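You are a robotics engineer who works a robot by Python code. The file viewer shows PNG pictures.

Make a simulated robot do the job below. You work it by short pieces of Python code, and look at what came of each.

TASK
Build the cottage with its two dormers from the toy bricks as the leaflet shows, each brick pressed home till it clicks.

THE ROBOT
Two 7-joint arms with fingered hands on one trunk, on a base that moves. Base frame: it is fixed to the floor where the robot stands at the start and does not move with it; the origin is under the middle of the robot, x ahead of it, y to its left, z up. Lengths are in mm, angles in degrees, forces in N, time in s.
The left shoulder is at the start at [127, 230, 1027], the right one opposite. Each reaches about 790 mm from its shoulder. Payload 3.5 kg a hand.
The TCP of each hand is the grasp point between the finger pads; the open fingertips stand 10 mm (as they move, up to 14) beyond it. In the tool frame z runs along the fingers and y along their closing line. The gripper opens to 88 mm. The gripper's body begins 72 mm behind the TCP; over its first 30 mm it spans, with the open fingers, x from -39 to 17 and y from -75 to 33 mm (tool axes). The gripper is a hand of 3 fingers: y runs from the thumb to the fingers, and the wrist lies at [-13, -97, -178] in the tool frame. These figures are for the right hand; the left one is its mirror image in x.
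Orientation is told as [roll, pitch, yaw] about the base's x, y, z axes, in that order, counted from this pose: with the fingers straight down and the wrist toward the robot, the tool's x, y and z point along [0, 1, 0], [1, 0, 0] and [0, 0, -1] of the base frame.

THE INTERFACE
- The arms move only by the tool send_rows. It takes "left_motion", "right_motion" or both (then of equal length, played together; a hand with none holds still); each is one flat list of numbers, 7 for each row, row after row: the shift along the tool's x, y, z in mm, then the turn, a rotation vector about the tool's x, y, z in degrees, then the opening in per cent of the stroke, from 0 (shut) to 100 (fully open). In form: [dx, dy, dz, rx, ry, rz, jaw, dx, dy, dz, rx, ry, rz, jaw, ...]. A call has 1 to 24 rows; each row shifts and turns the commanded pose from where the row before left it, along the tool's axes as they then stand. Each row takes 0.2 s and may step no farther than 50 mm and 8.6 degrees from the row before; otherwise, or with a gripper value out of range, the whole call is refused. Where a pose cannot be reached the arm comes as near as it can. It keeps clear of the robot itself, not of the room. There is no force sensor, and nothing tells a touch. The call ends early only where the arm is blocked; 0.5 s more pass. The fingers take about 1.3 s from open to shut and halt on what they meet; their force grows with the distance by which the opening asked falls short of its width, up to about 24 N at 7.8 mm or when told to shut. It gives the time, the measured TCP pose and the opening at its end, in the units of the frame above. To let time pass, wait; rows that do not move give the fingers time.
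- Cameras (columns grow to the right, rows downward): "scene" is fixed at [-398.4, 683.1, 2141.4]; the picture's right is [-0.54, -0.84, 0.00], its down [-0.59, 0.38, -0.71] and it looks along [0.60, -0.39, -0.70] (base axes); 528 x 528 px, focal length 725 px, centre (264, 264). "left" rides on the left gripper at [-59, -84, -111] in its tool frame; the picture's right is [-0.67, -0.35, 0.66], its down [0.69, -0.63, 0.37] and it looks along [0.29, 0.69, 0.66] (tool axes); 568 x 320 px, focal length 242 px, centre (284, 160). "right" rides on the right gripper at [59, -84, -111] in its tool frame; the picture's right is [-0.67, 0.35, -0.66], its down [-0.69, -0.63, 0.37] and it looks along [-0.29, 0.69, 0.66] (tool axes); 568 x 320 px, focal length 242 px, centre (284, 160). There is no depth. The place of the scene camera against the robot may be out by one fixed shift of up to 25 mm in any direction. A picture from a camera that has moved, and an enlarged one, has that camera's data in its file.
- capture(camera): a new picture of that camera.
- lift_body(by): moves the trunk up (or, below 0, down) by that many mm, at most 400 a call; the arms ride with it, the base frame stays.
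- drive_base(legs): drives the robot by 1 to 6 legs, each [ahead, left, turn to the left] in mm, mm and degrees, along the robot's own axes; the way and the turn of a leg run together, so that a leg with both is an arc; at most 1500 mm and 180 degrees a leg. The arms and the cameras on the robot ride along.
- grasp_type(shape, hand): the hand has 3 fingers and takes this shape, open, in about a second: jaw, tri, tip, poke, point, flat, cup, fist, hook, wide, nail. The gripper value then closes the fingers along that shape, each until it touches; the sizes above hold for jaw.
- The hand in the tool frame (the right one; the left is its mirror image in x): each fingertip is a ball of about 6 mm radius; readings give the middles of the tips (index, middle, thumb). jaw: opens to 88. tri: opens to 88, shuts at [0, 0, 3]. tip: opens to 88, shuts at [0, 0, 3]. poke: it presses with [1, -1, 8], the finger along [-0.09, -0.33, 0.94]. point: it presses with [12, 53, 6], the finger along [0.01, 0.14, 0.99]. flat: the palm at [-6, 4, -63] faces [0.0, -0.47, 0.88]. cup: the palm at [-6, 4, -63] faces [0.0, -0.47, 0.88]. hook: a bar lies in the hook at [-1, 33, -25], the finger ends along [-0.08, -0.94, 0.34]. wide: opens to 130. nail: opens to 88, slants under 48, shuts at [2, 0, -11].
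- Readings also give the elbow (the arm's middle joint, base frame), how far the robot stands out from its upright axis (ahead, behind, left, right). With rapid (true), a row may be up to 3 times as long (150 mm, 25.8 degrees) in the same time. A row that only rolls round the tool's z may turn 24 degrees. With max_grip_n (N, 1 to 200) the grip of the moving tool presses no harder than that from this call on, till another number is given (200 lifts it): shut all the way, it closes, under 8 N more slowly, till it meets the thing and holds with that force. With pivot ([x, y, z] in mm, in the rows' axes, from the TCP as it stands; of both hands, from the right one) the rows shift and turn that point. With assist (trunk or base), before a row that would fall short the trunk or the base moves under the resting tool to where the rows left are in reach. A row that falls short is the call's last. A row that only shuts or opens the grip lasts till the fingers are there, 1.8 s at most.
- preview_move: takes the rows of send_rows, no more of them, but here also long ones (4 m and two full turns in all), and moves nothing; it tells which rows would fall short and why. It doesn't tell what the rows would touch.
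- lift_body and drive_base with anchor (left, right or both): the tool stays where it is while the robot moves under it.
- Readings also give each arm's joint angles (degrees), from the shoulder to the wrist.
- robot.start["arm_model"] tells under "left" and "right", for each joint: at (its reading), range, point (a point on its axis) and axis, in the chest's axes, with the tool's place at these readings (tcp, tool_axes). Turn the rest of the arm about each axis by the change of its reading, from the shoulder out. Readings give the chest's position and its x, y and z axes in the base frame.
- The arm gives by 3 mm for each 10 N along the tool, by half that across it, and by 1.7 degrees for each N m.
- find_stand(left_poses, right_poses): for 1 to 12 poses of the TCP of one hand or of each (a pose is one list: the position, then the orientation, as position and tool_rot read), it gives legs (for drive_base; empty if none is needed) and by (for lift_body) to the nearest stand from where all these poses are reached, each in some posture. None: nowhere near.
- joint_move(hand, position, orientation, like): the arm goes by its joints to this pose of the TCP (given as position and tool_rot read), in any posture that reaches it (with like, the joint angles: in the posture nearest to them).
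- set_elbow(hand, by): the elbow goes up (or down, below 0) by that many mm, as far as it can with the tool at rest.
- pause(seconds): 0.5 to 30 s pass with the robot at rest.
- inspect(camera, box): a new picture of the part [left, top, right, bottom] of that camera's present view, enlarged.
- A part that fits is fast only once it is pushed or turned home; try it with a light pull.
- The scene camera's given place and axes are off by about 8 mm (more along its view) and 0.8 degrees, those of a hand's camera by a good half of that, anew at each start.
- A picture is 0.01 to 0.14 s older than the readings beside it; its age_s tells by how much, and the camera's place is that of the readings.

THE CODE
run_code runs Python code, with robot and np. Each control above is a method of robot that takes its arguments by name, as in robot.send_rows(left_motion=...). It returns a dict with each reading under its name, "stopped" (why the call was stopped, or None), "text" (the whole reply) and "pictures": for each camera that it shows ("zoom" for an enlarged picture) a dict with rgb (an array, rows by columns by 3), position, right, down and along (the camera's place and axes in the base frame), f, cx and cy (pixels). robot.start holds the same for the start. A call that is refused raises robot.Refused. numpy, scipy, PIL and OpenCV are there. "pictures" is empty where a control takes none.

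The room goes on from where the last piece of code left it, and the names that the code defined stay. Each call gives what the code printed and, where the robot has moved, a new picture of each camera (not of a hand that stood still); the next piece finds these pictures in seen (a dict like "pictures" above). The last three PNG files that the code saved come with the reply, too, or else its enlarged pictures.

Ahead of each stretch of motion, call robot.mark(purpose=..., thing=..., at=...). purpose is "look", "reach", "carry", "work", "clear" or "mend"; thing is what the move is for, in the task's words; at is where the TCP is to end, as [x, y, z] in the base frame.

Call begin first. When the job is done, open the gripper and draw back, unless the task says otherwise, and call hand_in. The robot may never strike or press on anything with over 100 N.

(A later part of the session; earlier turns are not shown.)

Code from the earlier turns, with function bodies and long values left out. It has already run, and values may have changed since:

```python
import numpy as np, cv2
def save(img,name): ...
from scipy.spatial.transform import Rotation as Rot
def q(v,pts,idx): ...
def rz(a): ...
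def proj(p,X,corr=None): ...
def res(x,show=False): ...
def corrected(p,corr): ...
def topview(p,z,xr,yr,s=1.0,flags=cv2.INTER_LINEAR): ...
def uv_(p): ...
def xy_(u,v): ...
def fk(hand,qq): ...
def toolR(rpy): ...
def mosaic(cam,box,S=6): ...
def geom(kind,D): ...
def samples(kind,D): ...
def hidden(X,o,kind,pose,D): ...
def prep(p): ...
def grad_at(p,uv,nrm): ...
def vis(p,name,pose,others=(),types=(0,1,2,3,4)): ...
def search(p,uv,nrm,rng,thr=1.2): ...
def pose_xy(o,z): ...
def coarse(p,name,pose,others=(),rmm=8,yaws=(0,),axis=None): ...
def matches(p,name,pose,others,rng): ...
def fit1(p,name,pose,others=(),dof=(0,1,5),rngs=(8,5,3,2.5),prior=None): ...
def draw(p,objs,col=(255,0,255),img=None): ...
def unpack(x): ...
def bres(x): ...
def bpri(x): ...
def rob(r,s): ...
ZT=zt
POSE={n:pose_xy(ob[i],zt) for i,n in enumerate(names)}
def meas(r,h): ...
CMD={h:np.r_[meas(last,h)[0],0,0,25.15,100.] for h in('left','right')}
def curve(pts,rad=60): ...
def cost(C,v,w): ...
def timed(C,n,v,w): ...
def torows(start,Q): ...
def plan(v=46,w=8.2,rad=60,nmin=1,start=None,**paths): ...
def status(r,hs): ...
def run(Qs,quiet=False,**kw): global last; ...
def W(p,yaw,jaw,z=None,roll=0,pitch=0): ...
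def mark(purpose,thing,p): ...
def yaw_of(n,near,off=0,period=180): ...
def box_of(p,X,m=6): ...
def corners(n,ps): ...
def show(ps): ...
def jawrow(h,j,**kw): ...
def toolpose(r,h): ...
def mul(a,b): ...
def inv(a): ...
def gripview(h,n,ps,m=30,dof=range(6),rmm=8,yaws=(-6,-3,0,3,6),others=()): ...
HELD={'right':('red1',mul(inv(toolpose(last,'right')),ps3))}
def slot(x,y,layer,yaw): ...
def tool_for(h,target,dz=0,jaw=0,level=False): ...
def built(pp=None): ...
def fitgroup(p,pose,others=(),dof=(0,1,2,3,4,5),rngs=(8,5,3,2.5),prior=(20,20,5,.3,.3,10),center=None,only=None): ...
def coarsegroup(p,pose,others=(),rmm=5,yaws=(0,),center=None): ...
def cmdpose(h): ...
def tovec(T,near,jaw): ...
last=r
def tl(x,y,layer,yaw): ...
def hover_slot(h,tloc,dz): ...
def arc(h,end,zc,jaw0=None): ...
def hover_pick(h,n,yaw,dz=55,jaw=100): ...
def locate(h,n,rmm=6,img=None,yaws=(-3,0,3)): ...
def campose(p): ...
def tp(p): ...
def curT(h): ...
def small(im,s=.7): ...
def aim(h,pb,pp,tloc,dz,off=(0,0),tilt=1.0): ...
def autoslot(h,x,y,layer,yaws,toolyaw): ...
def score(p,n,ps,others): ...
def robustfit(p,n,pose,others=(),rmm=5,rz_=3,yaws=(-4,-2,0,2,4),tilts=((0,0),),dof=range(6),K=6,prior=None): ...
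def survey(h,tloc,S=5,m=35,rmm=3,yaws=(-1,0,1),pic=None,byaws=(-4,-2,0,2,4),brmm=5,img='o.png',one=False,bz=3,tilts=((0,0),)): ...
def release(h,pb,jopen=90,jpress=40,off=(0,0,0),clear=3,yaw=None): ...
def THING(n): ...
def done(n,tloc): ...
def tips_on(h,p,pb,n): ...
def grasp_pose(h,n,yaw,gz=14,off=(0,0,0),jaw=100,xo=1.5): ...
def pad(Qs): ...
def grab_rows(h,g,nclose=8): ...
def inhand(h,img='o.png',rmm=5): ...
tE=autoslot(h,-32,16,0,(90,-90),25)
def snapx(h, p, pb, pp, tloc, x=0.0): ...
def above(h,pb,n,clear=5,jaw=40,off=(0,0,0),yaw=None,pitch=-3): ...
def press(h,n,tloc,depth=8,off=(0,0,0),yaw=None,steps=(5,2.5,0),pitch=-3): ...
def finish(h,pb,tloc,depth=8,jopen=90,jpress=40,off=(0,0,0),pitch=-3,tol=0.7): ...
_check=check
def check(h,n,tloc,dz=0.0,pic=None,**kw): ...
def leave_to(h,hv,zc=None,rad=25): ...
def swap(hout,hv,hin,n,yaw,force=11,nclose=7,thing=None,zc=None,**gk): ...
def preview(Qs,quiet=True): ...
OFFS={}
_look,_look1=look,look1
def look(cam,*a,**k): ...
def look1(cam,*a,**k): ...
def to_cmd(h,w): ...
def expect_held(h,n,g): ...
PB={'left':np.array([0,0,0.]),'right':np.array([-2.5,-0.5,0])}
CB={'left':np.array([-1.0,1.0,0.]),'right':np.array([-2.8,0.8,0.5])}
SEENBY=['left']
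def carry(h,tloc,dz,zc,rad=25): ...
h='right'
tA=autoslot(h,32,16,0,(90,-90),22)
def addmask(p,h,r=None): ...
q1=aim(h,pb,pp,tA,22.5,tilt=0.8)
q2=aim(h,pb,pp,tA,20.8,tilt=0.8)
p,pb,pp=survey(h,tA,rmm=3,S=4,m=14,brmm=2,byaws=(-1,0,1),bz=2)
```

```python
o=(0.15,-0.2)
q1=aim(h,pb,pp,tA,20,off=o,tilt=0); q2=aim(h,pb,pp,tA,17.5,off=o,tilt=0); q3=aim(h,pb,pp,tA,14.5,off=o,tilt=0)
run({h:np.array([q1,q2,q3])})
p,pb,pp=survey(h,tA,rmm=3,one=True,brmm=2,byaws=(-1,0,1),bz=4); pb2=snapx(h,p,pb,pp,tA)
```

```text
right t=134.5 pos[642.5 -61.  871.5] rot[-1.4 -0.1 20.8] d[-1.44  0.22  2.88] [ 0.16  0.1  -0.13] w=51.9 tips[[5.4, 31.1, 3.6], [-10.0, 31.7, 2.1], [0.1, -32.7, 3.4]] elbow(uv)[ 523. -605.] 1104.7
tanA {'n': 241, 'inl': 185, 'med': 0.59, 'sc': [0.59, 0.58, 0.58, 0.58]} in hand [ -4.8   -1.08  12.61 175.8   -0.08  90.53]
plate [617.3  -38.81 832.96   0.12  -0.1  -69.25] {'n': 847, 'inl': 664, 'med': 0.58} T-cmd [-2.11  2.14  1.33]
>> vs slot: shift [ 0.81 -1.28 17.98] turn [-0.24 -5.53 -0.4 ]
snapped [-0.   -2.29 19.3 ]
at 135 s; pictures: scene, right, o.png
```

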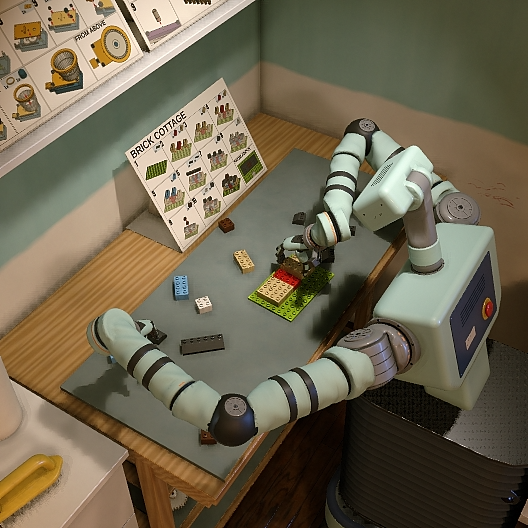

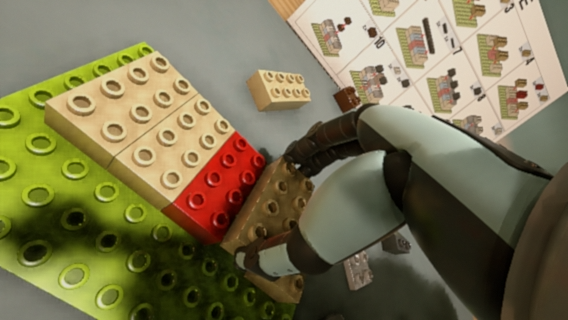

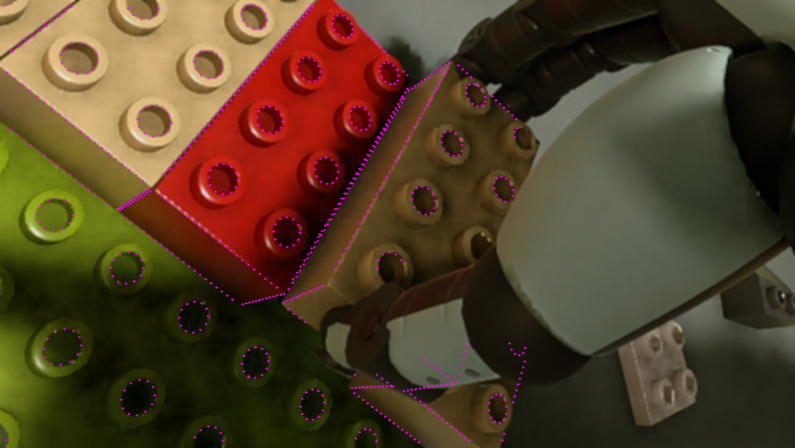

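```python
q1=aim(h,pb,pp,tA,18,off=(-0.5,0),tilt=0.0); q2=aim(h,pb,pp,tA,17.3,off=(-0.4,0),tilt=0.4); q3=aim(h,pb,pp,tA,14.5,off=(-0.2,0),tilt=0.6)
run({h:np.array([q1,q1,q2,q3])})
p,pb,pp=survey(h,tA,rmm=3,one=True,brmm=2,byaws=(-1,0,1),bz=4,tilts=((0,0),(2.5,0),(-2.5,0))); pb2=snapx(h,p,pb,pp,tA)
```

```text
right t=138.4 pos[645.7 -59.7 866.4] rot[ 1.6 -0.6 21.2] d[0.72 0.82 0.98] [-0.15 -0.24 -0.12] w=51.9 tips[[4.7, 31.2, 2.6], [-10.0, 31.7, 2.1], [0.1, -32.7, 3.4]] elbow(uv)[ 519. -619.] 1096.5
tanA {'n': 199, 'inl': 144, 'med': 0.67, 'sc': [0.54, 0.54, 0.54, 0.54]} in hand [ -3.53  -1.95  12.19 179.56  -0.77  90.9 ]
plate [617.3  -38.94 833.27   0.17  -0.01 -69.18] {'n': 861, 'inl': 713, 'med': 0.57} T-cmd [-1.76  1.18  0.78]
>> vs slot: shift [-0.54 -0.81 14.13] turn [-0.6   1.32 -0.4 ]
snapped [-0.   -0.04 13.1 ]
at 139 s; pictures: scene, right, o.png
```

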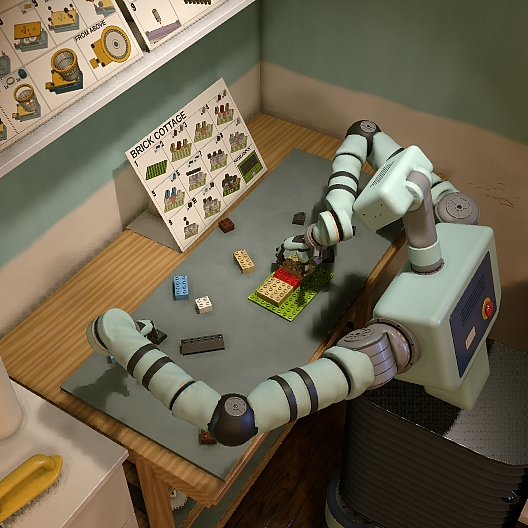

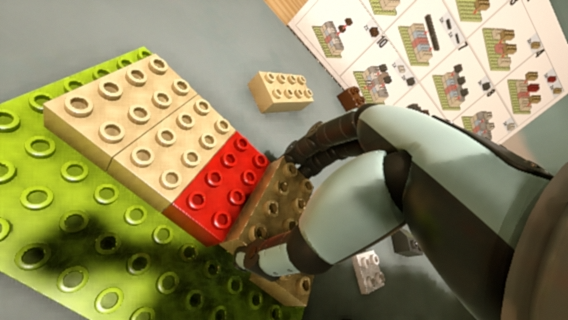

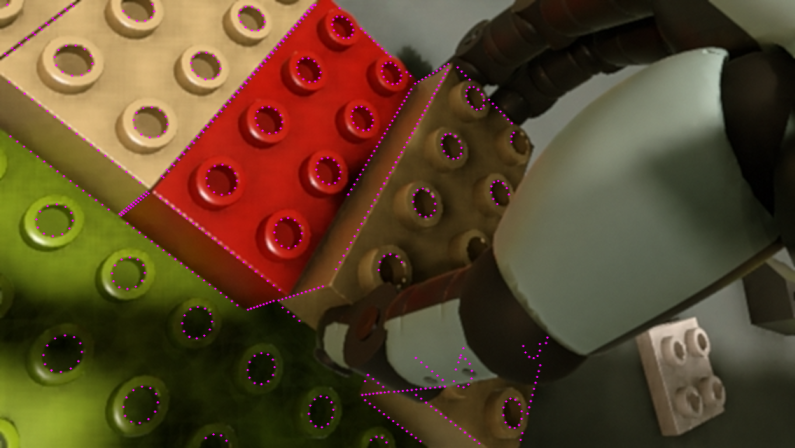

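```python
def slide_down(h,p,pb,pp,tloc,end=2.0,w=0.6):
    pb2=snapx(h,p,pb,pp,tloc); pm=(pb[0],pb[1]*(1-w)+pb2[1]*w); HELD[h]=(HELD[h][0],mul(inv(tp(p)),pm))
    z0=(pm[1]-mul(pp,tloc)[1])[2]; zs=[z0-4,(z0-4+end)/2,end]
    run({h:np.array([aim(h,pm,pp,tloc,z,tilt=0.6) for z in zs])})
    p,pb,pp=survey(h,tloc,rmm=3,one=True,brmm=2,byaws=(-1,0,1),bz=3); snapx(h,p,pb,pp,tloc); return p,pb,pp
p,pb,pp=slide_down(h,p,pb,pp,tA)
```

```text
snapped [-0.   -0.04 13.1 ]
right t=142.3 pos[644.7 -59.4 856.4] rot[ 1.2 -0.8 21.7] d[-0.55  1.05  2.53] [ 0.24 -0.08 -0.02] w=52.6 tips[[5.4, 31.3, 4.0], [-10.0, 31.7, 2.1], [0.1, -33.6, 3.1]] elbow(uv)[ 522. -616.] 1089.9
tanA {'n': 197, 'inl': 169, 'med': 0.35, 'sc': [0.68, 0.68, 0.68, 0.68]} in hand [ -4.    -1.13  11.85 178.83  -0.98  90.31]
plate [618.79 -40.61 832.33   0.19  -0.1  -68.47] {'n': 808, 'inl': 632, 'med': 0.56} T-cmd [-1.03  0.04  0.82]
>> vs slot: shift [-0.46 -0.53  3.87] turn [-0.5   0.05 -0.05]
snapped [-0.    0.11  3.03]
at 143 s; pictures: scene, right, o.png
```

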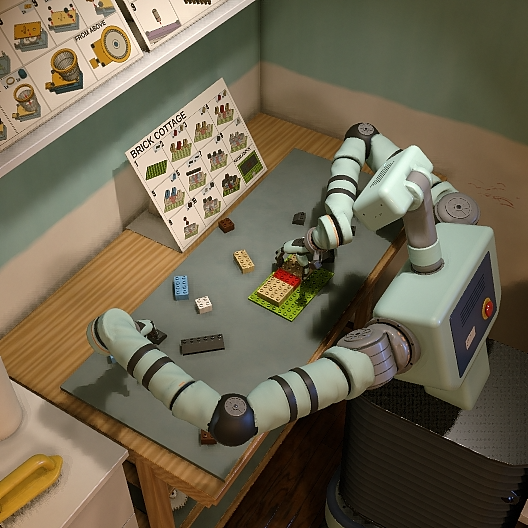

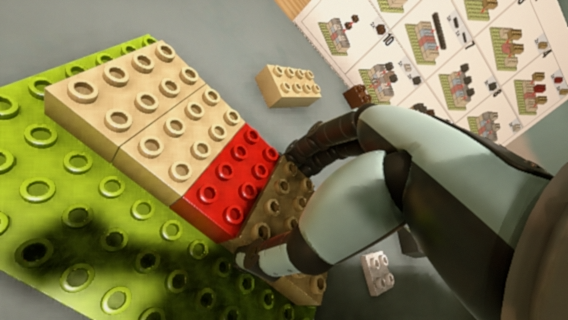

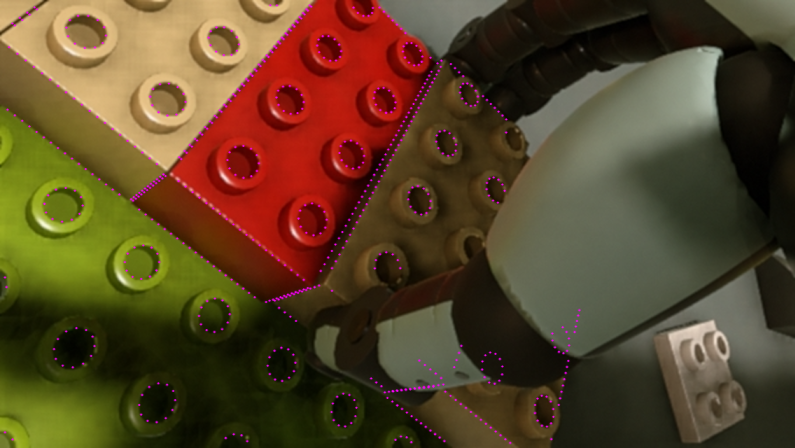

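```python
p,pb,sh,tn=finish(h,pb,tA)
```

```text
right t=146.8 pos[645.4 -63.1 879.2] rot[ 0.4 -2.8 21.7] d[-0.05  0.24  1.38] [ 0.4   0.2  -0.02] w=35.7 tips[[5.3, 22.7, 2.8], [-8.9, 22.3, 2.8], [0.2, -24.5, 2.1]] elbow(uv)[ 519. -614.] 1106.0
plate [617.48 -40.08 832.92   0.22  -0.14 -68.13] {'n': 845, 'inl': 677, 'med': 0.6}
>> tanA {'n': 287, 'inl': 228, 'med': 0.47, 'sc': [0.71, 0.71, 0.71, 0.71]} vs slot: shift [-0.08 -0.39  3.37] turn [-1.26 -0.73 -0.16]
right t=150.5 pos[645.9 -61.9 868.4] rot[ 0.2 -3.8 21.6] d[-0.61  1.01  9.46] [ 0.2  -0.8  -0.12] w=37.4 tips[[5.4, 23.3, 3.2], [-10.8, 22.9, 1.7], [-1.0, -24.6, 2.1]] elbow(uv)[ 522. -613.] 1096.7
plate [617.51 -39.3  832.17   0.2   -0.18 -68.1 ] {'n': 810, 'inl': 647, 'med': 0.61}
>> tanA {'n': 254, 'inl': 194, 'med': 0.61, 'sc': [0.65, 0.65, 0.64, 0.62]} vs slot: shift [ 0.34 -0.46  0.27] turn [-1.22 -1.08 -0.45]
tips in brick frame (z over its top): [[23.9, 7.2, 8.3], [23.5, -9.0, 9.3], [-23.9, 0.6, 5.3]] T-cmd [-2.52  1.87  8.15]
at 151 s; pictures: scene, right, a.png
```

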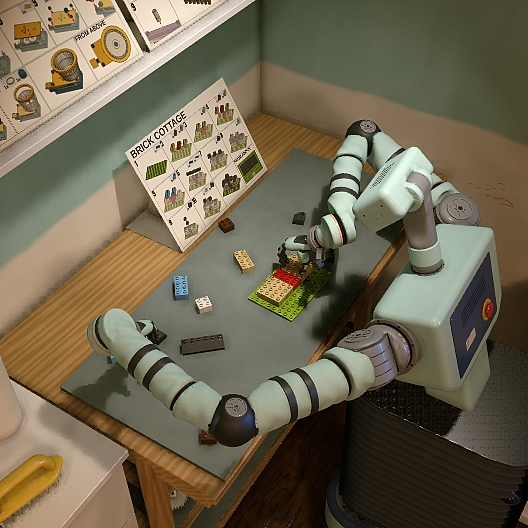

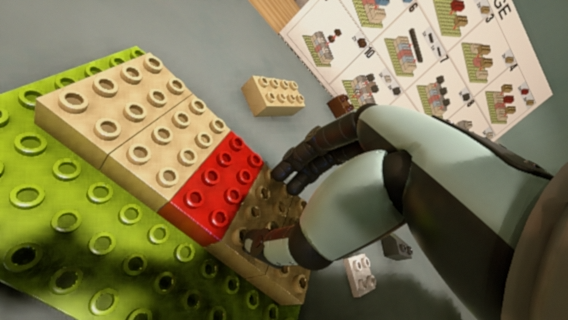

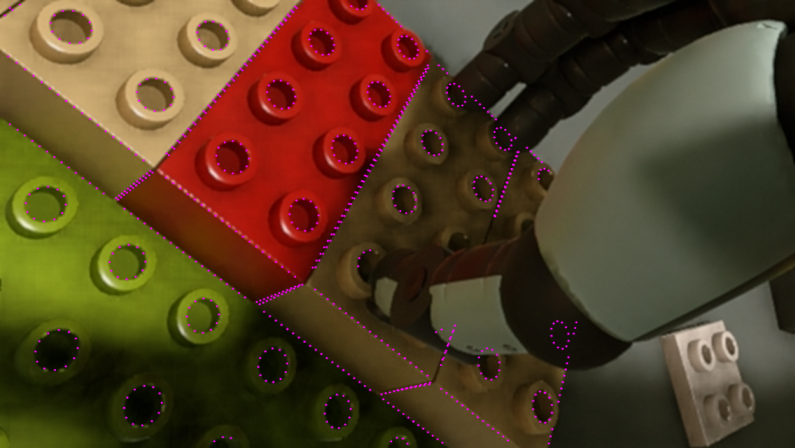

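```python
def fine(h,n,tloc,m=25,S=6,img='a.png',raw=False):
    p=look(h,[(n,mul(POSE['plate'],tloc))],S=S,m=m); r=_check(h,n,tloc,pic=p,img=img)
    if raw:
        im=(255*(p['rgb']/255.)**0.65).astype(np.uint8); save(im,'b.png')
    return r
p,pb,sh,tn=fine(h,'tanA',tA,raw=True,img=None)
```

```text
plate [617.79 -40.1  832.77   0.25  -0.06 -68.02] {'n': 672, 'inl': 516, 'med': 0.61}
>> tanA {'n': 257, 'inl': 217, 'med': 0.47, 'sc': [0.69, 0.69, 0.62, 0.61]} vs slot: shift [ 0.05  0.1  -0.43] turn [-0.26  0.35 -0.03]
at 157 s; pictures: b.png
```

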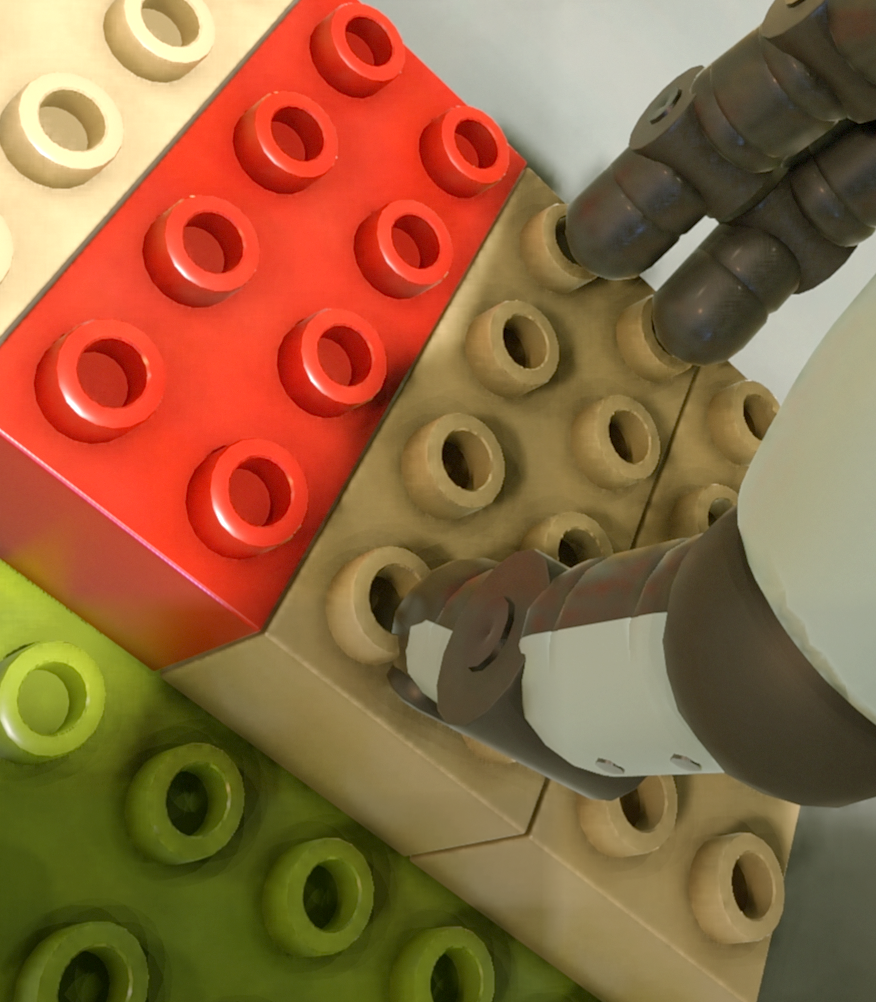

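```python
done('tanA',tA)
swap('right',hover_pick('right','tanB',yaw_of('tanB',30,off=90),jaw=65),'left','red2',-46)
```

```text
red2 was [573.77 370.5  832.68   0.     0.   -46.48] seen [572.26 369.17 831.25   0.     0.   -46.57] {'n': 457, 'inl': 445, 'med': 0.29}
12 rows: right hand would fall short: row 5, 6, 7, 8, 9, 10, 11, 12 (row 5: joint 4, 6 at its end (1 is at the shoulder); short by 39.0 mm and 1.0 degrees; another posture of the arm reaches the last pose; with assist the robot looks for a place from which the rows are in reach)
Traceback (most recent call last):
  File "code68", line 3, in <module>
    swap('right',hover_pick('right','tanB',yaw_of('tanB',30,off=90),jaw=65),'left','red2',-46)
    ~~~~^^^^^^^^^^^^^^^^^^^^^^^^^^^^^^^^^^^^^^^^^^^^^^^^^^^^^^^^^^^^^^^^^^^^^^^^^^^^^^^^^^^^^^
  File "code60", line 16, in swap
    if 'every row is in reach' not in r['text']: raise RuntimeError('reach')
                                                 ^^^^^^^^^^^^^^^^^^^^^^^^^^^
RuntimeError: reach
at 163 s; pictures: scene, 555_zoom.png, 556_zoom.png, 557_zoom.png
```

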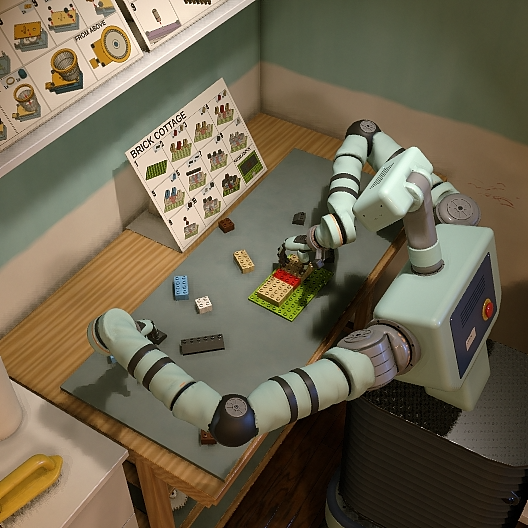

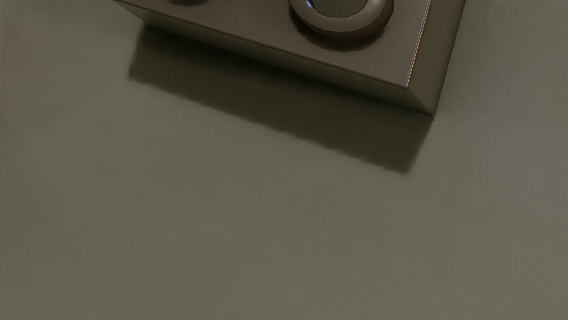

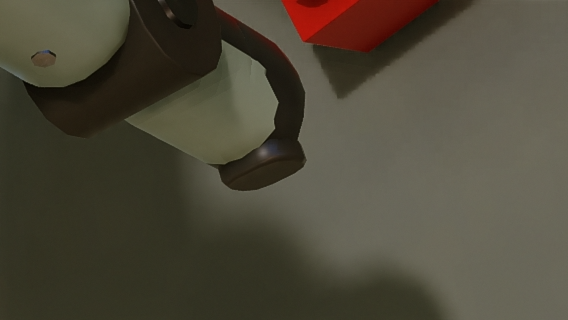

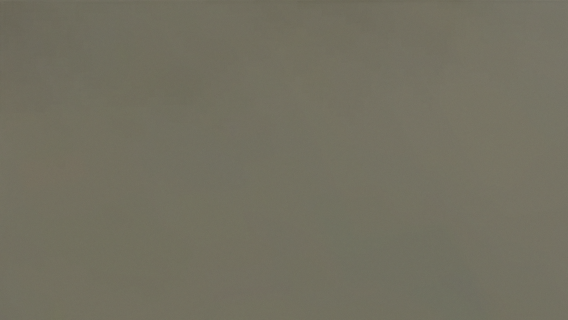

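```python
def leave_to(h,hv,zc=None,rad=25,via=None):
    a=CMD[h].copy(); a[2]=max(hv[2]+3,a[2]+32) if zc is None else zc; a[3:5]=0; a[6]=(a[6]+2*hv[6])/3
    pts=[a,hv]
    if via is not None:
        b=(a+hv)/2; b[:2]=xy_(*via[:2]); b[2]=max(a[2],hv[2])
        if len(via)>2: b[5]=via[2]
        C=curve([a,b,hv],400); pts=[a]+list(C[1:-1])+[hv]
    elif a[2]>hv[2]+15: b=hv.copy(); b[2]=(a[2]+hv[2])/2+8; b[:2]+=(a[:2]-hv[:2])*0.1; pts=[a,b,hv]
    return plan(**{h:pts},rad=rad)[h]
for yw,jaw,via in((yaw_of('tanB',30,off=90),65,(660,-560)),(yaw_of('tanB',-60),100,(660,-600)),(yaw_of('tanB',-60),100,(640,-650,0))):
    _=preview({'right':leave_to('right',hover_pick('right','tanB',yw,jaw=jaw),via=via)})
save(np.zeros((8,8,3),np.uint8),'o.png')
```

```text
13 rows: every row is in reach
14 rows: every row is in reach
16 rows: every row is in reach
at 166 s; pictures: scene, o.png
```

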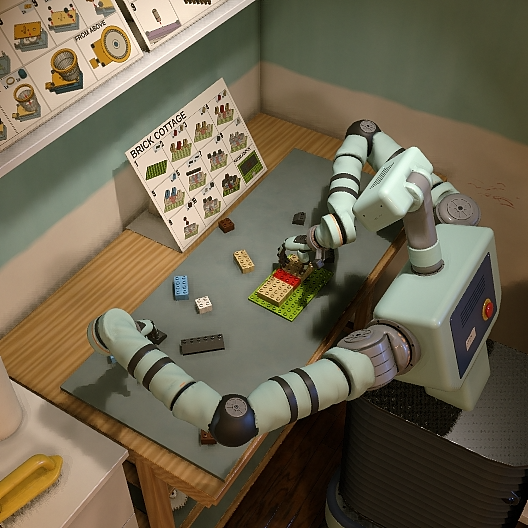

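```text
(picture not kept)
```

```python
def swap(hout,hv,hin,n,yaw,force=11,nclose=7,thing=None,zc=None,via=None,loc=True,**gk):
    if loc: locate(hin,n)
    yaw=yaw_of(n,yaw,period=90); g=grasp_pose(hin,n,yaw,**gk); expect_held(hin,n,g)
    Qs=pad({hout:leave_to(hout,hv,zc,via=via),hin:grab_rows(hin,g,nclose)})
    r=preview(Qs)
    if 'every row is in reach' not in r['text']: save(np.zeros((8,8,3),np.uint8),'a.png'); raise RuntimeError('reach')
    mark('reach',thing or THING(n),g); run(Qs,max_grip_n=force); inhand(hin,img='a.png')
hv=hover_pick('right','tanB',yaw_of('tanB',-60)); Q=leave_to('right',hv,via=(660,-600)); r=preview({'right':np.vstack([Q,hv-[0,0,56,0,0,0,0]])})
if 'every row' in r['text']: swap('right',hv,'left','red2',-46,via=(660,-600),loc=False)
```

```text
15 rows: every row is in reach
14 rows: every row is in reach
right t=171.9 pos[ 802.7 -471.4  901. ] rot[ -0.1   0.1 -60.6] d[-0.4  -0.92 -0.68] [-0.1   0.1  -0.15] w=86.4 tips[[4.8, 48.8, 1.9], [-9.6, 50.5, 2.8], [0.6, -49.6, 1.4]] elbow(uv)[ 255. -825.] 1106.6
left t=171.9 pos[574.8 365.  846.7] rot[  0.2  -0.2 -46.2] d[ 1.9  -0.48  1.02] [ 0.2  -0.2   0.37] w=52.2 tips[[-5.2, 31.5, 2.5], [9.2, 30.6, 2.8], [0.2, -33.9, 3.1]] elbow(uv)[366. 208.] 1023.3
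red2 {'n': 276, 'inl': 247, 'med': 0.36, 'sc': [0.81, 0.81, 0.81, 0.81]} in hand [   1.3     0.77   13.47 -179.82   -0.22   88.82]
at 172 s; pictures: scene, right, left, a.png
```

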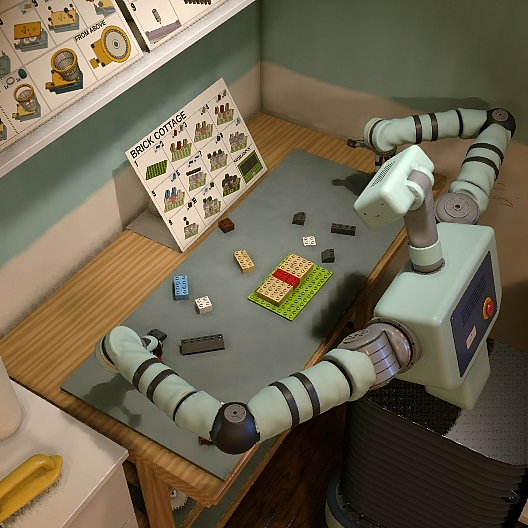

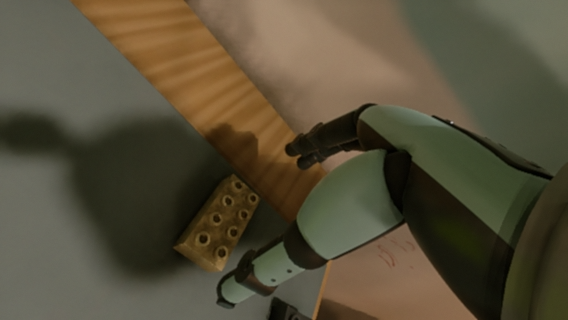

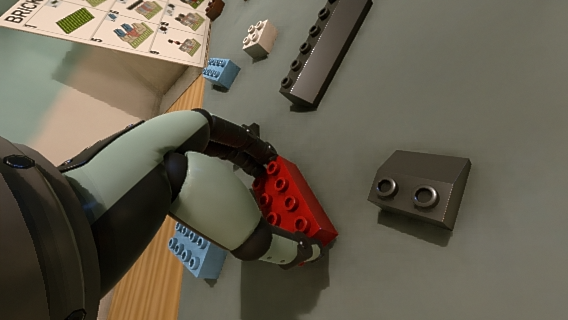

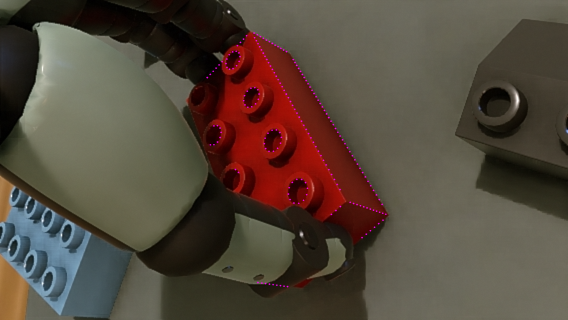

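```python
h='left'; tR2=autoslot(h,0,16,1,(90,-90),22)
p,pb,pp=carry(h,tR2,11,ZT+72)
```

```text
12 rows: every row is in reach
left t=174.8 pos[636.8 -35.5 884.1] rot[ 0.1  0.1 20.9] d[0.93 0.6  1.31] [0.1 0.1 0.1] w=51.6 tips[[-5.4, 31.0, 3.9], [9.2, 30.6, 2.8], [0.2, -33.9, 3.1]] elbow(uv)[527. -10.] 1108.4
red2 {'n': 272, 'inl': 233, 'med': 0.48, 'sc': [0.75, 0.75, 0.75, 0.75]} in hand [  1.03   0.23  13.51 179.41  -0.75  88.93]
plate [621.3  -39.27 831.67  -0.07   0.14 -67.66] {'n': 1231, 'inl': 1060, 'med': 0.52} T-cmd [-1.33  1.   -0.92]
>> vs slot: shift [ 0.02 -2.02 11.07] turn [-0.94 -0.56 -0.45]
at 175 s; pictures: scene, left, o.png
```

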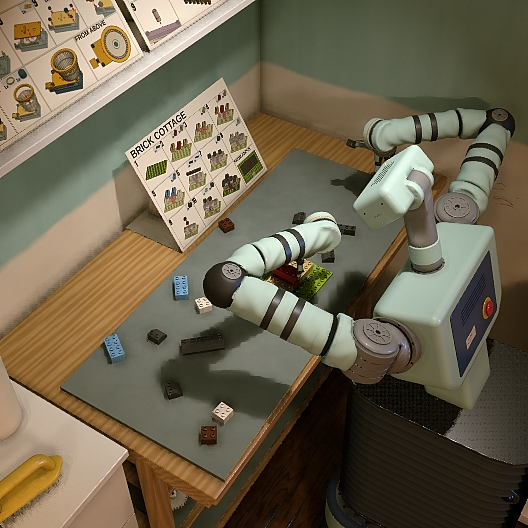

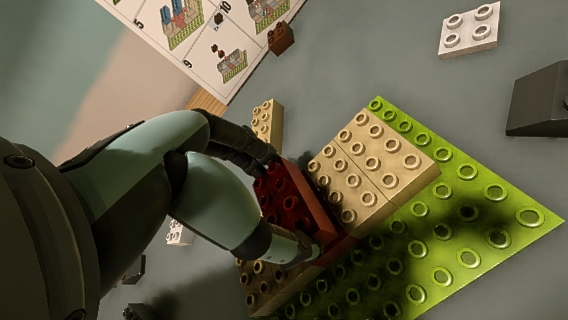

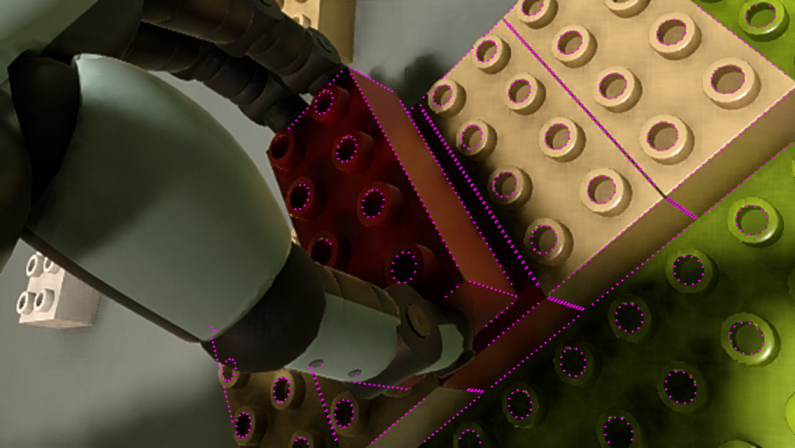

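```python
def setdown(h,pb,pp,tloc,end=1.8,off=(0,0),**kw):
    z0=(pb[1]-mul(pp,tloc)[1])[2]; zs=[max(6.5,z0-4),5,end]
    run({h:np.array([aim(h,pb,pp,tloc,z,off=off,tilt=0.8) for z in zs])})
    p,pb,pp=survey(h,tloc,rmm=3,one=True,brmm=2.5,byaws=(-1,0,1),bz=3,**kw)
    rel=mul(inv(mul(pp,tloc)),pb); return p,pb,pp,tloc[0]@rel[1],tloc[0]@np.degrees(Rot.from_matrix(rel[0]).as_rotvec())
p,pb,pp,sh,tn=setdown(h,pb,pp,tR2)
if np.abs(sh[:2]).max()<0.75 and sh[2]<4.2 and abs(tn[2])<1: p,pb,sh,tn=finish(h,pb,tR2)
```

```text
left t=175.6 pos[638.7 -36.  877.3] rot[ 0.4 -0.3 21.4] d[ 1.11 -0.54  3.79] [-0.07  0.45  0.16] w=51.6 tips[[-5.4, 31.0, 3.9], [9.2, 30.6, 2.8], [0.2, -33.9, 3.1]] elbow(uv)[525. -11.] 1106.3
red2 {'n': 274, 'inl': 238, 'med': 0.44, 'sc': [0.79, 0.79, 0.79, 0.79]} in hand [  1.26   0.37  13.38 179.77  -0.49  88.85]
plate [622.68 -39.43 832.48   0.01   0.15 -67.64] {'n': 1220, 'inl': 1052, 'med': 0.54} T-cmd [-0.21  0.37  1.87]
>> vs slot: shift [ 0.13 -0.29  3.9 ] turn [-0.18  0.12  0.19]
left t=179.4 pos[638.3 -34.9 897.7] rot[ 0.  -2.9 21.4] d[0.35 0.11 1.66] [0.   0.1  0.16] w=34.4 tips[[-5.0, 23.8, 3.4], [8.8, 23.6, 3.3], [0.5, -25.2, 3.1]] elbow(uv)[521. -10.] 1117.7
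plate [622.11 -39.36 831.96  -0.06   0.05 -67.63] {'n': 1245, 'inl': 1082, 'med': 0.51}
>> red2 {'n': 365, 'inl': 310, 'med': 0.39, 'sc': [0.82, 0.82, 0.82, 0.82]} vs slot: shift [ 0.17 -0.27  3.76] turn [-0.36  0.    0.16]
left t=180.7 pos[639.1 -36.1 890.1] rot[-0.2 -2.6 21.4] d[ 1.18 -0.31 12.63] [-0.2   0.4   0.16] w=38.1 tips[[-4.6, 23.9, 1.9], [9.8, 23.0, 1.3], [0.3, -24.8, 1.9]] elbow(uv)[526.  -8.] 1114.3
plate [622.92 -40.02 832.43  -0.05   0.11 -67.64] {'n': 1242, 'inl': 1057, 'med': 0.52}
>> red2 {'n': 341, 'inl': 287, 'med': 0.42, 'sc': [0.79, 0.79, 0.79, 0.79]} vs slot: shift [-0.07  0.2   1.2 ] turn [ 2.53 -0.29 -0.09]
tips in brick frame (z over its top): [[24.3, -6.6, 10.5], [23.6, 7.8, 11.1], [-24.3, -0.9, 10.5]] T-cmd [-0.22  0.21 12.87]
at 181 s; pictures: scene, left, o.png, a.png
```

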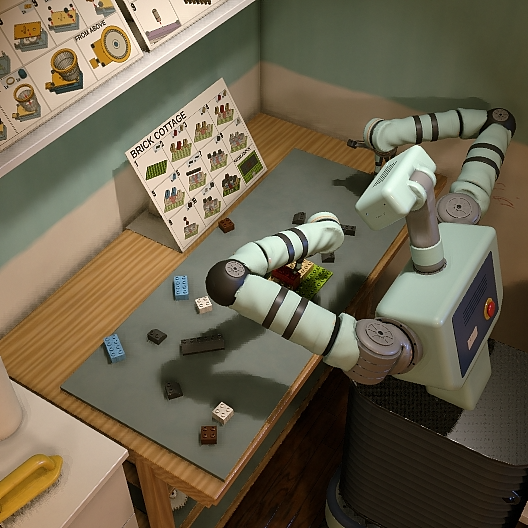

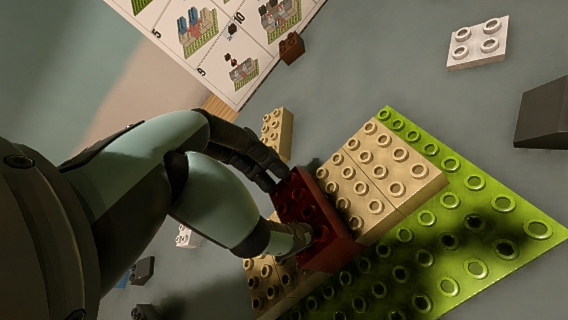

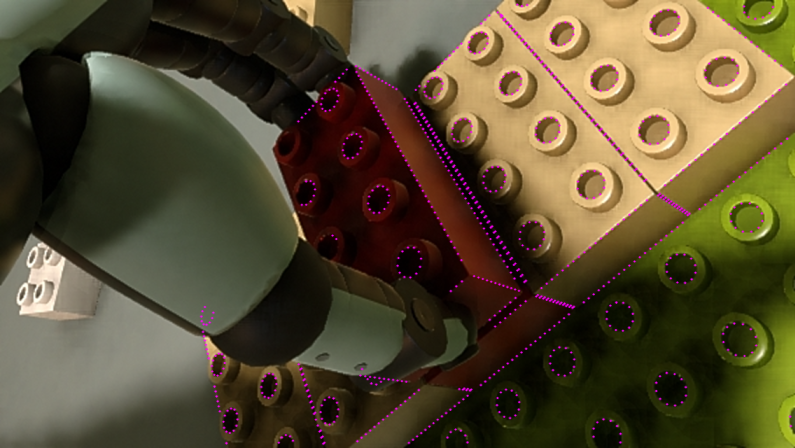

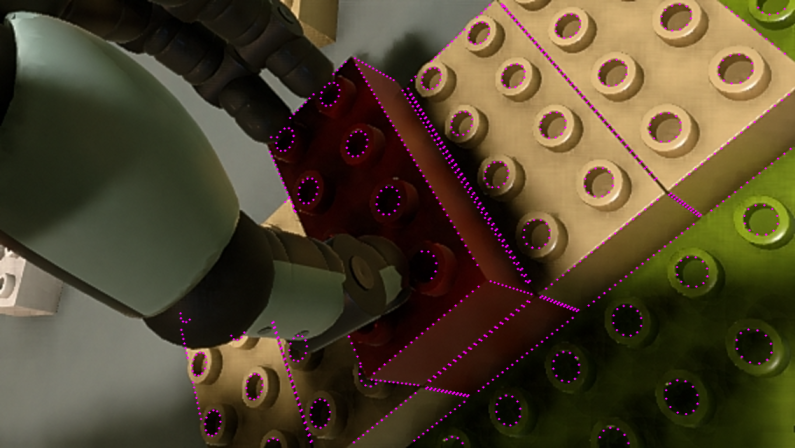

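```python
def rock(h,tn,gain=1.6,dz=0):
    # tn: the brick's tilt about the plate's axes; tip the hand the opposite way
    w=-gain*(POSE['plate'][0]@np.array([tn[0],tn[1],0.])); k=np.linalg.norm(w)
    if k>5: w*=5/k
    Q=[]
    for s in(.5,1):
        Rm=Rot.from_rotvec(np.radians(w*s)).as_matrix(); C=cmdpose(h); Q.append(tovec((Rm@C[0],C[1]+[0,0,dz*s]),CMD[h][5],CMD[h][6]))
    run({h:np.array(Q)})
rock(h,tn,dz=0.5)
p,pb,sh,tn=check(h,'red2',tR2,img='a.png'); tips_on(h,p,pb,'red2')
```

```text
left t=181.4 pos[639.6 -35.2 890.6] rot[ 0.2  0.9 21.5] d[ 1.68  0.59 12.63] [-0.18 -0.16  0.25] w=36.4 tips[[-5.0, 26.0, 3.5], [9.3, 23.2, 2.6], [0.7, -24.2, 2.4]] elbow(uv)[521.  -9.] 1112.8
plate [622.52 -39.04 832.11  -0.05   0.13 -67.65] {'n': 1276, 'inl': 1061, 'med': 0.6}
>> red2 {'n': 336, 'inl': 276, 'med': 0.47, 'sc': [0.71, 0.71, 0.71, 0.71]} vs slot: shift [-0.21  0.22 -0.24] turn [-0.06  0.26 -0.12]
tips in brick frame (z over its top): [[25.9, -7.3, 8.5], [23.4, 7.0, 9.4], [-24.2, -0.9, 10.4]] T-cmd [ 0.5   1.12 10.59]
at 181 s; pictures: scene, left, a.png
```

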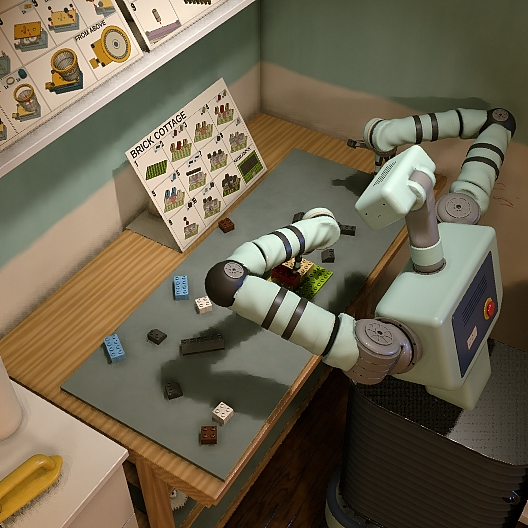

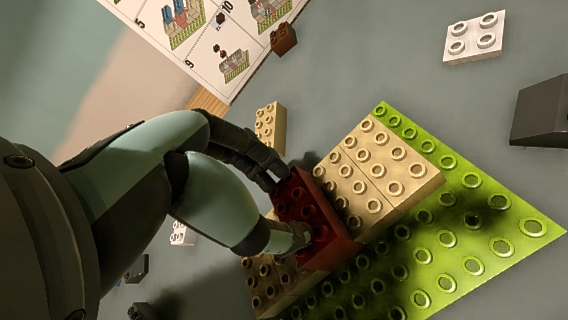

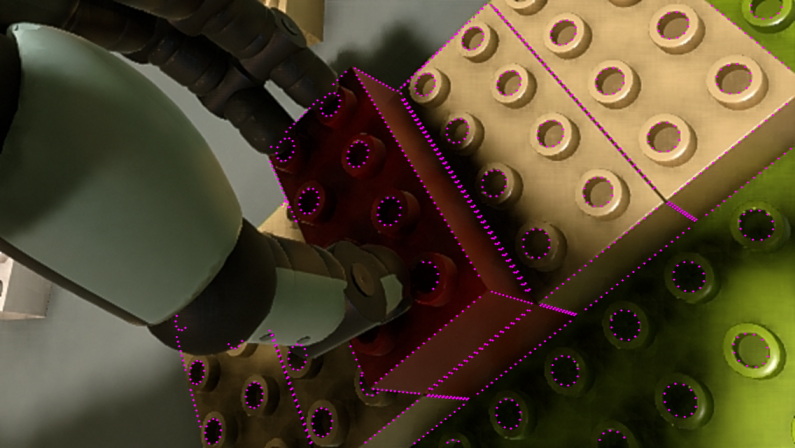

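```python
done('red2',tR2)
def finish(h,pb,tloc,depth=7,jopen=90,jpress=40,off=(0,0,0),pitch=-1.5,tol=0.7,rel=True,n=None):
    if rel: n=HELD[h][0]; release(h,pb,jopen=jopen,jpress=jpress,off=off,clear=4)
    p,pb,sh,tn=check(h,n,tloc,dz=3,img='a.png')
    if np.abs(sh[:2]).max()<tol and abs(tn[2])<1.5 and sh[2]<4.5:
        press(h,n,tloc,depth,off=off,pitch=pitch); p,pb,sh,tn=check(h,n,tloc,img='a.png'); tips_on(h,p,pb,n)
        if np.hypot(tn[0],tn[1])>1.5 and sh[2]>0.4:
            rock(h,tn); p,pb,sh,tn=check(h,n,tloc,img='a.png'); tips_on(h,p,pb,n)
    else: print('NOT PRESSED')
    return p,pb,sh,tn
def fetch(h,n,yaw,force=11,nclose=7,zc=None,via=None,hjaw=100,dz=55,**gk):
    hv=hover_pick(h,n,yaw_of(n,yaw,period=90),jaw=hjaw,dz=dz); Q=leave_to(h,hv,zc,via=via); r=preview({h:np.vstack([Q,hv-[0,0,dz,0,0,0,0]])})
    if 'every row is in reach' not in r['text']: save(np.zeros((8,8,3),np.uint8),'a.png'); raise RuntimeError('reach')
    mark('reach',THING(n),POSE[n][1]+[0,0,14]); run({h:Q})
    grab(h,n,yaw,force,nclose,jaw=hjaw,**gk)
def grab(h,n,yaw,force=11,nclose=7,**gk):
    locate(h,n); g=grasp_pose(h,n,yaw_of(n,yaw,period=90),**gk); expect_held(h,n,g)
    mark('reach',THING(n),g); run({h:grab_rows(h,g,nclose)},max_grip_n=force); inhand(h,img='a.png')
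fetch('left','tanD',-9)
```

```text
7 rows: every row is in reach
left t=183.2 pos[753.5  18.  901.3] rot[ 0.1  0.2 -9.7] d[ 1.64  1.83 -0.38] [ 0.1   0.2  -0.26] w=82.5 tips[[-6.1, 48.0, 2.9], [9.3, 49.0, 2.8], [0.0, -49.9, 0.7]] elbow(uv)[530.  31.] 1027.2
tanD was [751.86  16.17 832.68   0.     0.    -9.44] seen [752.29  17.34 833.23   0.     0.    -9.55] {'n': 451, 'inl': 414, 'med': 0.39}
left t=186.9 pos[751.5  12.  847.3] rot[ 0.1  0.1 -9.6] d[-0.52  0.6  -0.04] [ 0.1   0.1  -0.05] w=57.0 tips[[-4.9, 29.7, 4.2], [9.7, 33.9, 4.3], [0.0, -39.3, 1.9]] elbow(uv)[531.  30.] 991.1
tanD {'n': 249, 'inl': 218, 'med': 0.34, 'sc': [0.78, 0.78, 0.78, 0.78]} in hand [   4.59   -1.4    13.36 -179.73   -0.06   90.79]
at 187 s; pictures: scene, left, a.png
```

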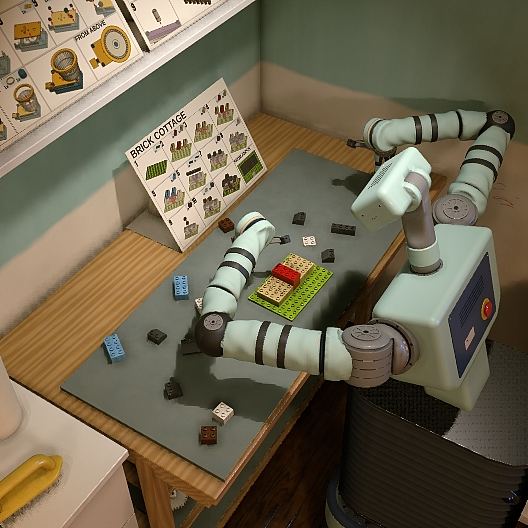

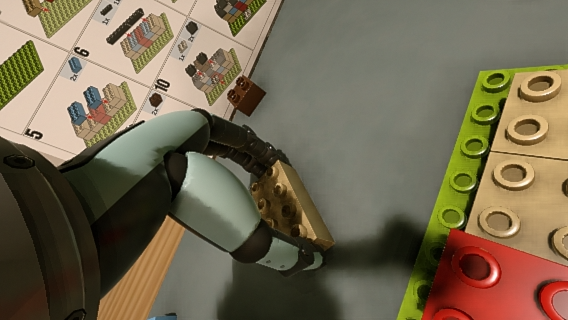

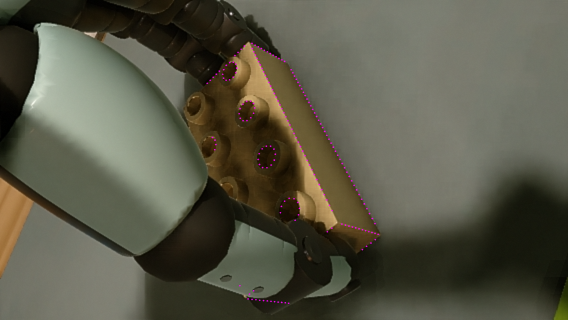

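```python
def place_free(h,tloc,zc,**fk):
    p,pb,pp=carry(h,tloc,11,zc)
    p,pb,pp,sh,tn=setdown(h,pb,pp,tloc)
    if np.abs(sh[:2]).max()<0.75 and sh[2]<4.3 and abs(tn[2])<1: p,pb,sh,tn=finish(h,pb,tloc,**fk)
    else: print('NOT RELEASED')
    return p,pb,sh,tn
h='left'; tD=autoslot(h,-64,16,1,(90,-90),22)
p,pb,sh,tn=place_free(h,tD,ZT+78)
```

```text
7 rows: every row is in reach
left t=188.7 pos[616.9  19.5 882.1] rot[ 0.   0.5 23.1] d[-0.16 -2.06 -0.59] [ 0.    0.5  -0.04] w=52.7 tips[[-4.8, 27.6, 4.1], [8.6, 32.9, 4.0], [1.6, -36.4, 2.1]] elbow(uv)[510.  52.] 1099.3
tanD {'n': 240, 'inl': 203, 'med': 0.47, 'sc': [0.72, 0.72, 0.72, 0.72]} in hand [  3.68  -1.45  15.75 173.24  -0.19  92.97]
plate [621.74 -39.41 832.67  -0.17   0.28 -67.53] {'n': 1007, 'inl': 798, 'med': 0.63} T-cmd [-0.92  0.23 -0.85]
>> vs slot: shift [1.49 0.5  7.53] turn [-0.64 -7.09 -2.3 ]
left t=189.5 pos[617.2  20.9 877.5] rot[ 5.9 -0.5 25.2] d[ 0.6  -0.52  0.95] [ 0.24  0.2  -0.18] w=52.1 tips[[-4.8, 27.6, 4.1], [8.7, 31.9, 4.0], [0.7, -37.0, 2.1]] elbow(uv)[512.  28.] 1109.7
tanD {'n': 241, 'inl': 206, 'med': 0.44, 'sc': [0.74, 0.74, 0.74, 0.74]} in hand [  3.61  -1.64  15.23 173.05  -0.08  93.02]
plate [621.23 -39.55 832.28  -0.23   0.12 -67.63] {'n': 949, 'inl': 703, 'med': 0.74} T-cmd [-1.87  1.15  0.38]
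>> vs slot: shift [-1.04 -0.31  4.14] turn [ 0.21 -1.21 -0.06]
NOT RELEASED
at 190 s; pictures: scene, left, o.png
```

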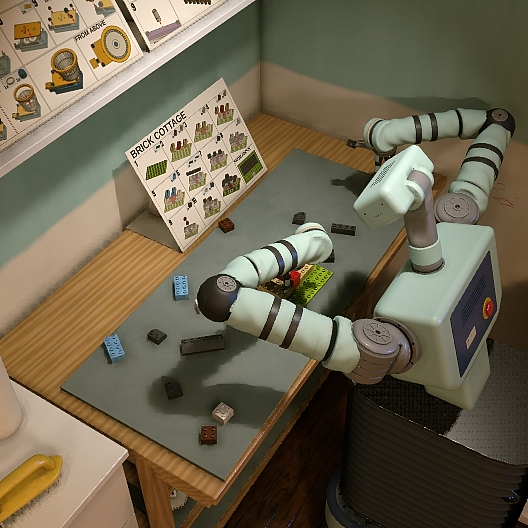

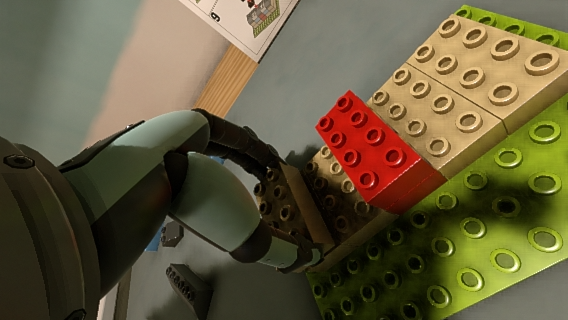

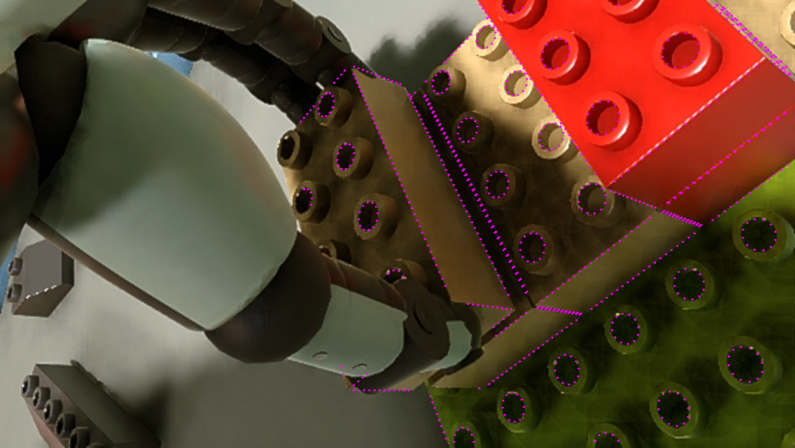

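```python
def relto(pb,pp,tloc):
    rel=mul(inv(mul(pp,tloc)),pb); return tloc[0]@rel[1],tloc[0]@np.degrees(Rot.from_matrix(rel[0]).as_rotvec())
def nudge(h,pb,tloc,end=2.2,gain=1.0,**kw):
    pp=POSE['plate']; sh,tn=relto(pb,pp,tloc); off=-(gain-1)*sh[:2]
    run({h:np.array([aim(h,pb,pp,tloc,z,off=off,tilt=0.5) for z in(sh[2]+0.3,end)])})
    p,pb,pp=survey(h,tloc,rmm=3,one=True,brmm=2.5,byaws=(-1,0,1),bz=3,**kw); return (p,pb)+relto(pb,pp,tloc)
good=lambda sh,tn: np.abs(sh[:2]).max()<0.75 and sh[2]<4.3 and abs(tn[2])<1
p,pb,sh,tn=nudge(h,pb,tD)
if good(sh,tn): p,pb,sh,tn=finish(h,pb,tD)
```

```text
left t=190.4 pos[618.1  20.1 878.2] rot[ 6.5 -0.7 25.3] d[ 0.75 -0.35  3.65] [ 0.23 -0.07 -0.13] w=51.8 tips[[-4.8, 27.6, 4.1], [8.8, 32.7, 3.3], [2.4, -36.6, 1.7]] elbow(uv)[515.  24.] 1112.0
tanD {'n': 236, 'inl': 202, 'med': 0.48, 'sc': [0.72, 0.72, 0.72, 0.72]} in hand [  4.31  -1.84  14.83 172.35  -0.24  93.72]
plate [620.92 -38.76 832.37  -0.26   0.06 -67.72] {'n': 929, 'inl': 693, 'med': 0.71} T-cmd [-1.54  2.08  1.9 ]
>> vs slot: shift [-0.54  0.37  4.17] turn [ 0.17 -1.19 -0.62]
left t=193.9 pos[615.3  24.5 897.3] rot[ 0.2 -2.8 25.5] d[ 1.71 -0.06  1.12] [0.2  0.2  0.07] w=35.0 tips[[-5.2, 23.7, 3.5], [8.6, 22.8, 2.6], [-0.1, -24.4, 1.5]] elbow(uv)[501.  54.] 1112.6
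plate [621.34 -39.06 832.94  -0.09   0.27 -67.64] {'n': 947, 'inl': 774, 'med': 0.59}
>> tanD {'n': 356, 'inl': 277, 'med': 0.51, 'sc': [0.76, 0.76, 0.76, 0.76]} vs slot: shift [-1.05  0.53  3.83] turn [-0.32 -1.24  0.22]
NOT PRESSED
at 194 s; pictures: scene, left, o.png, a.png
```

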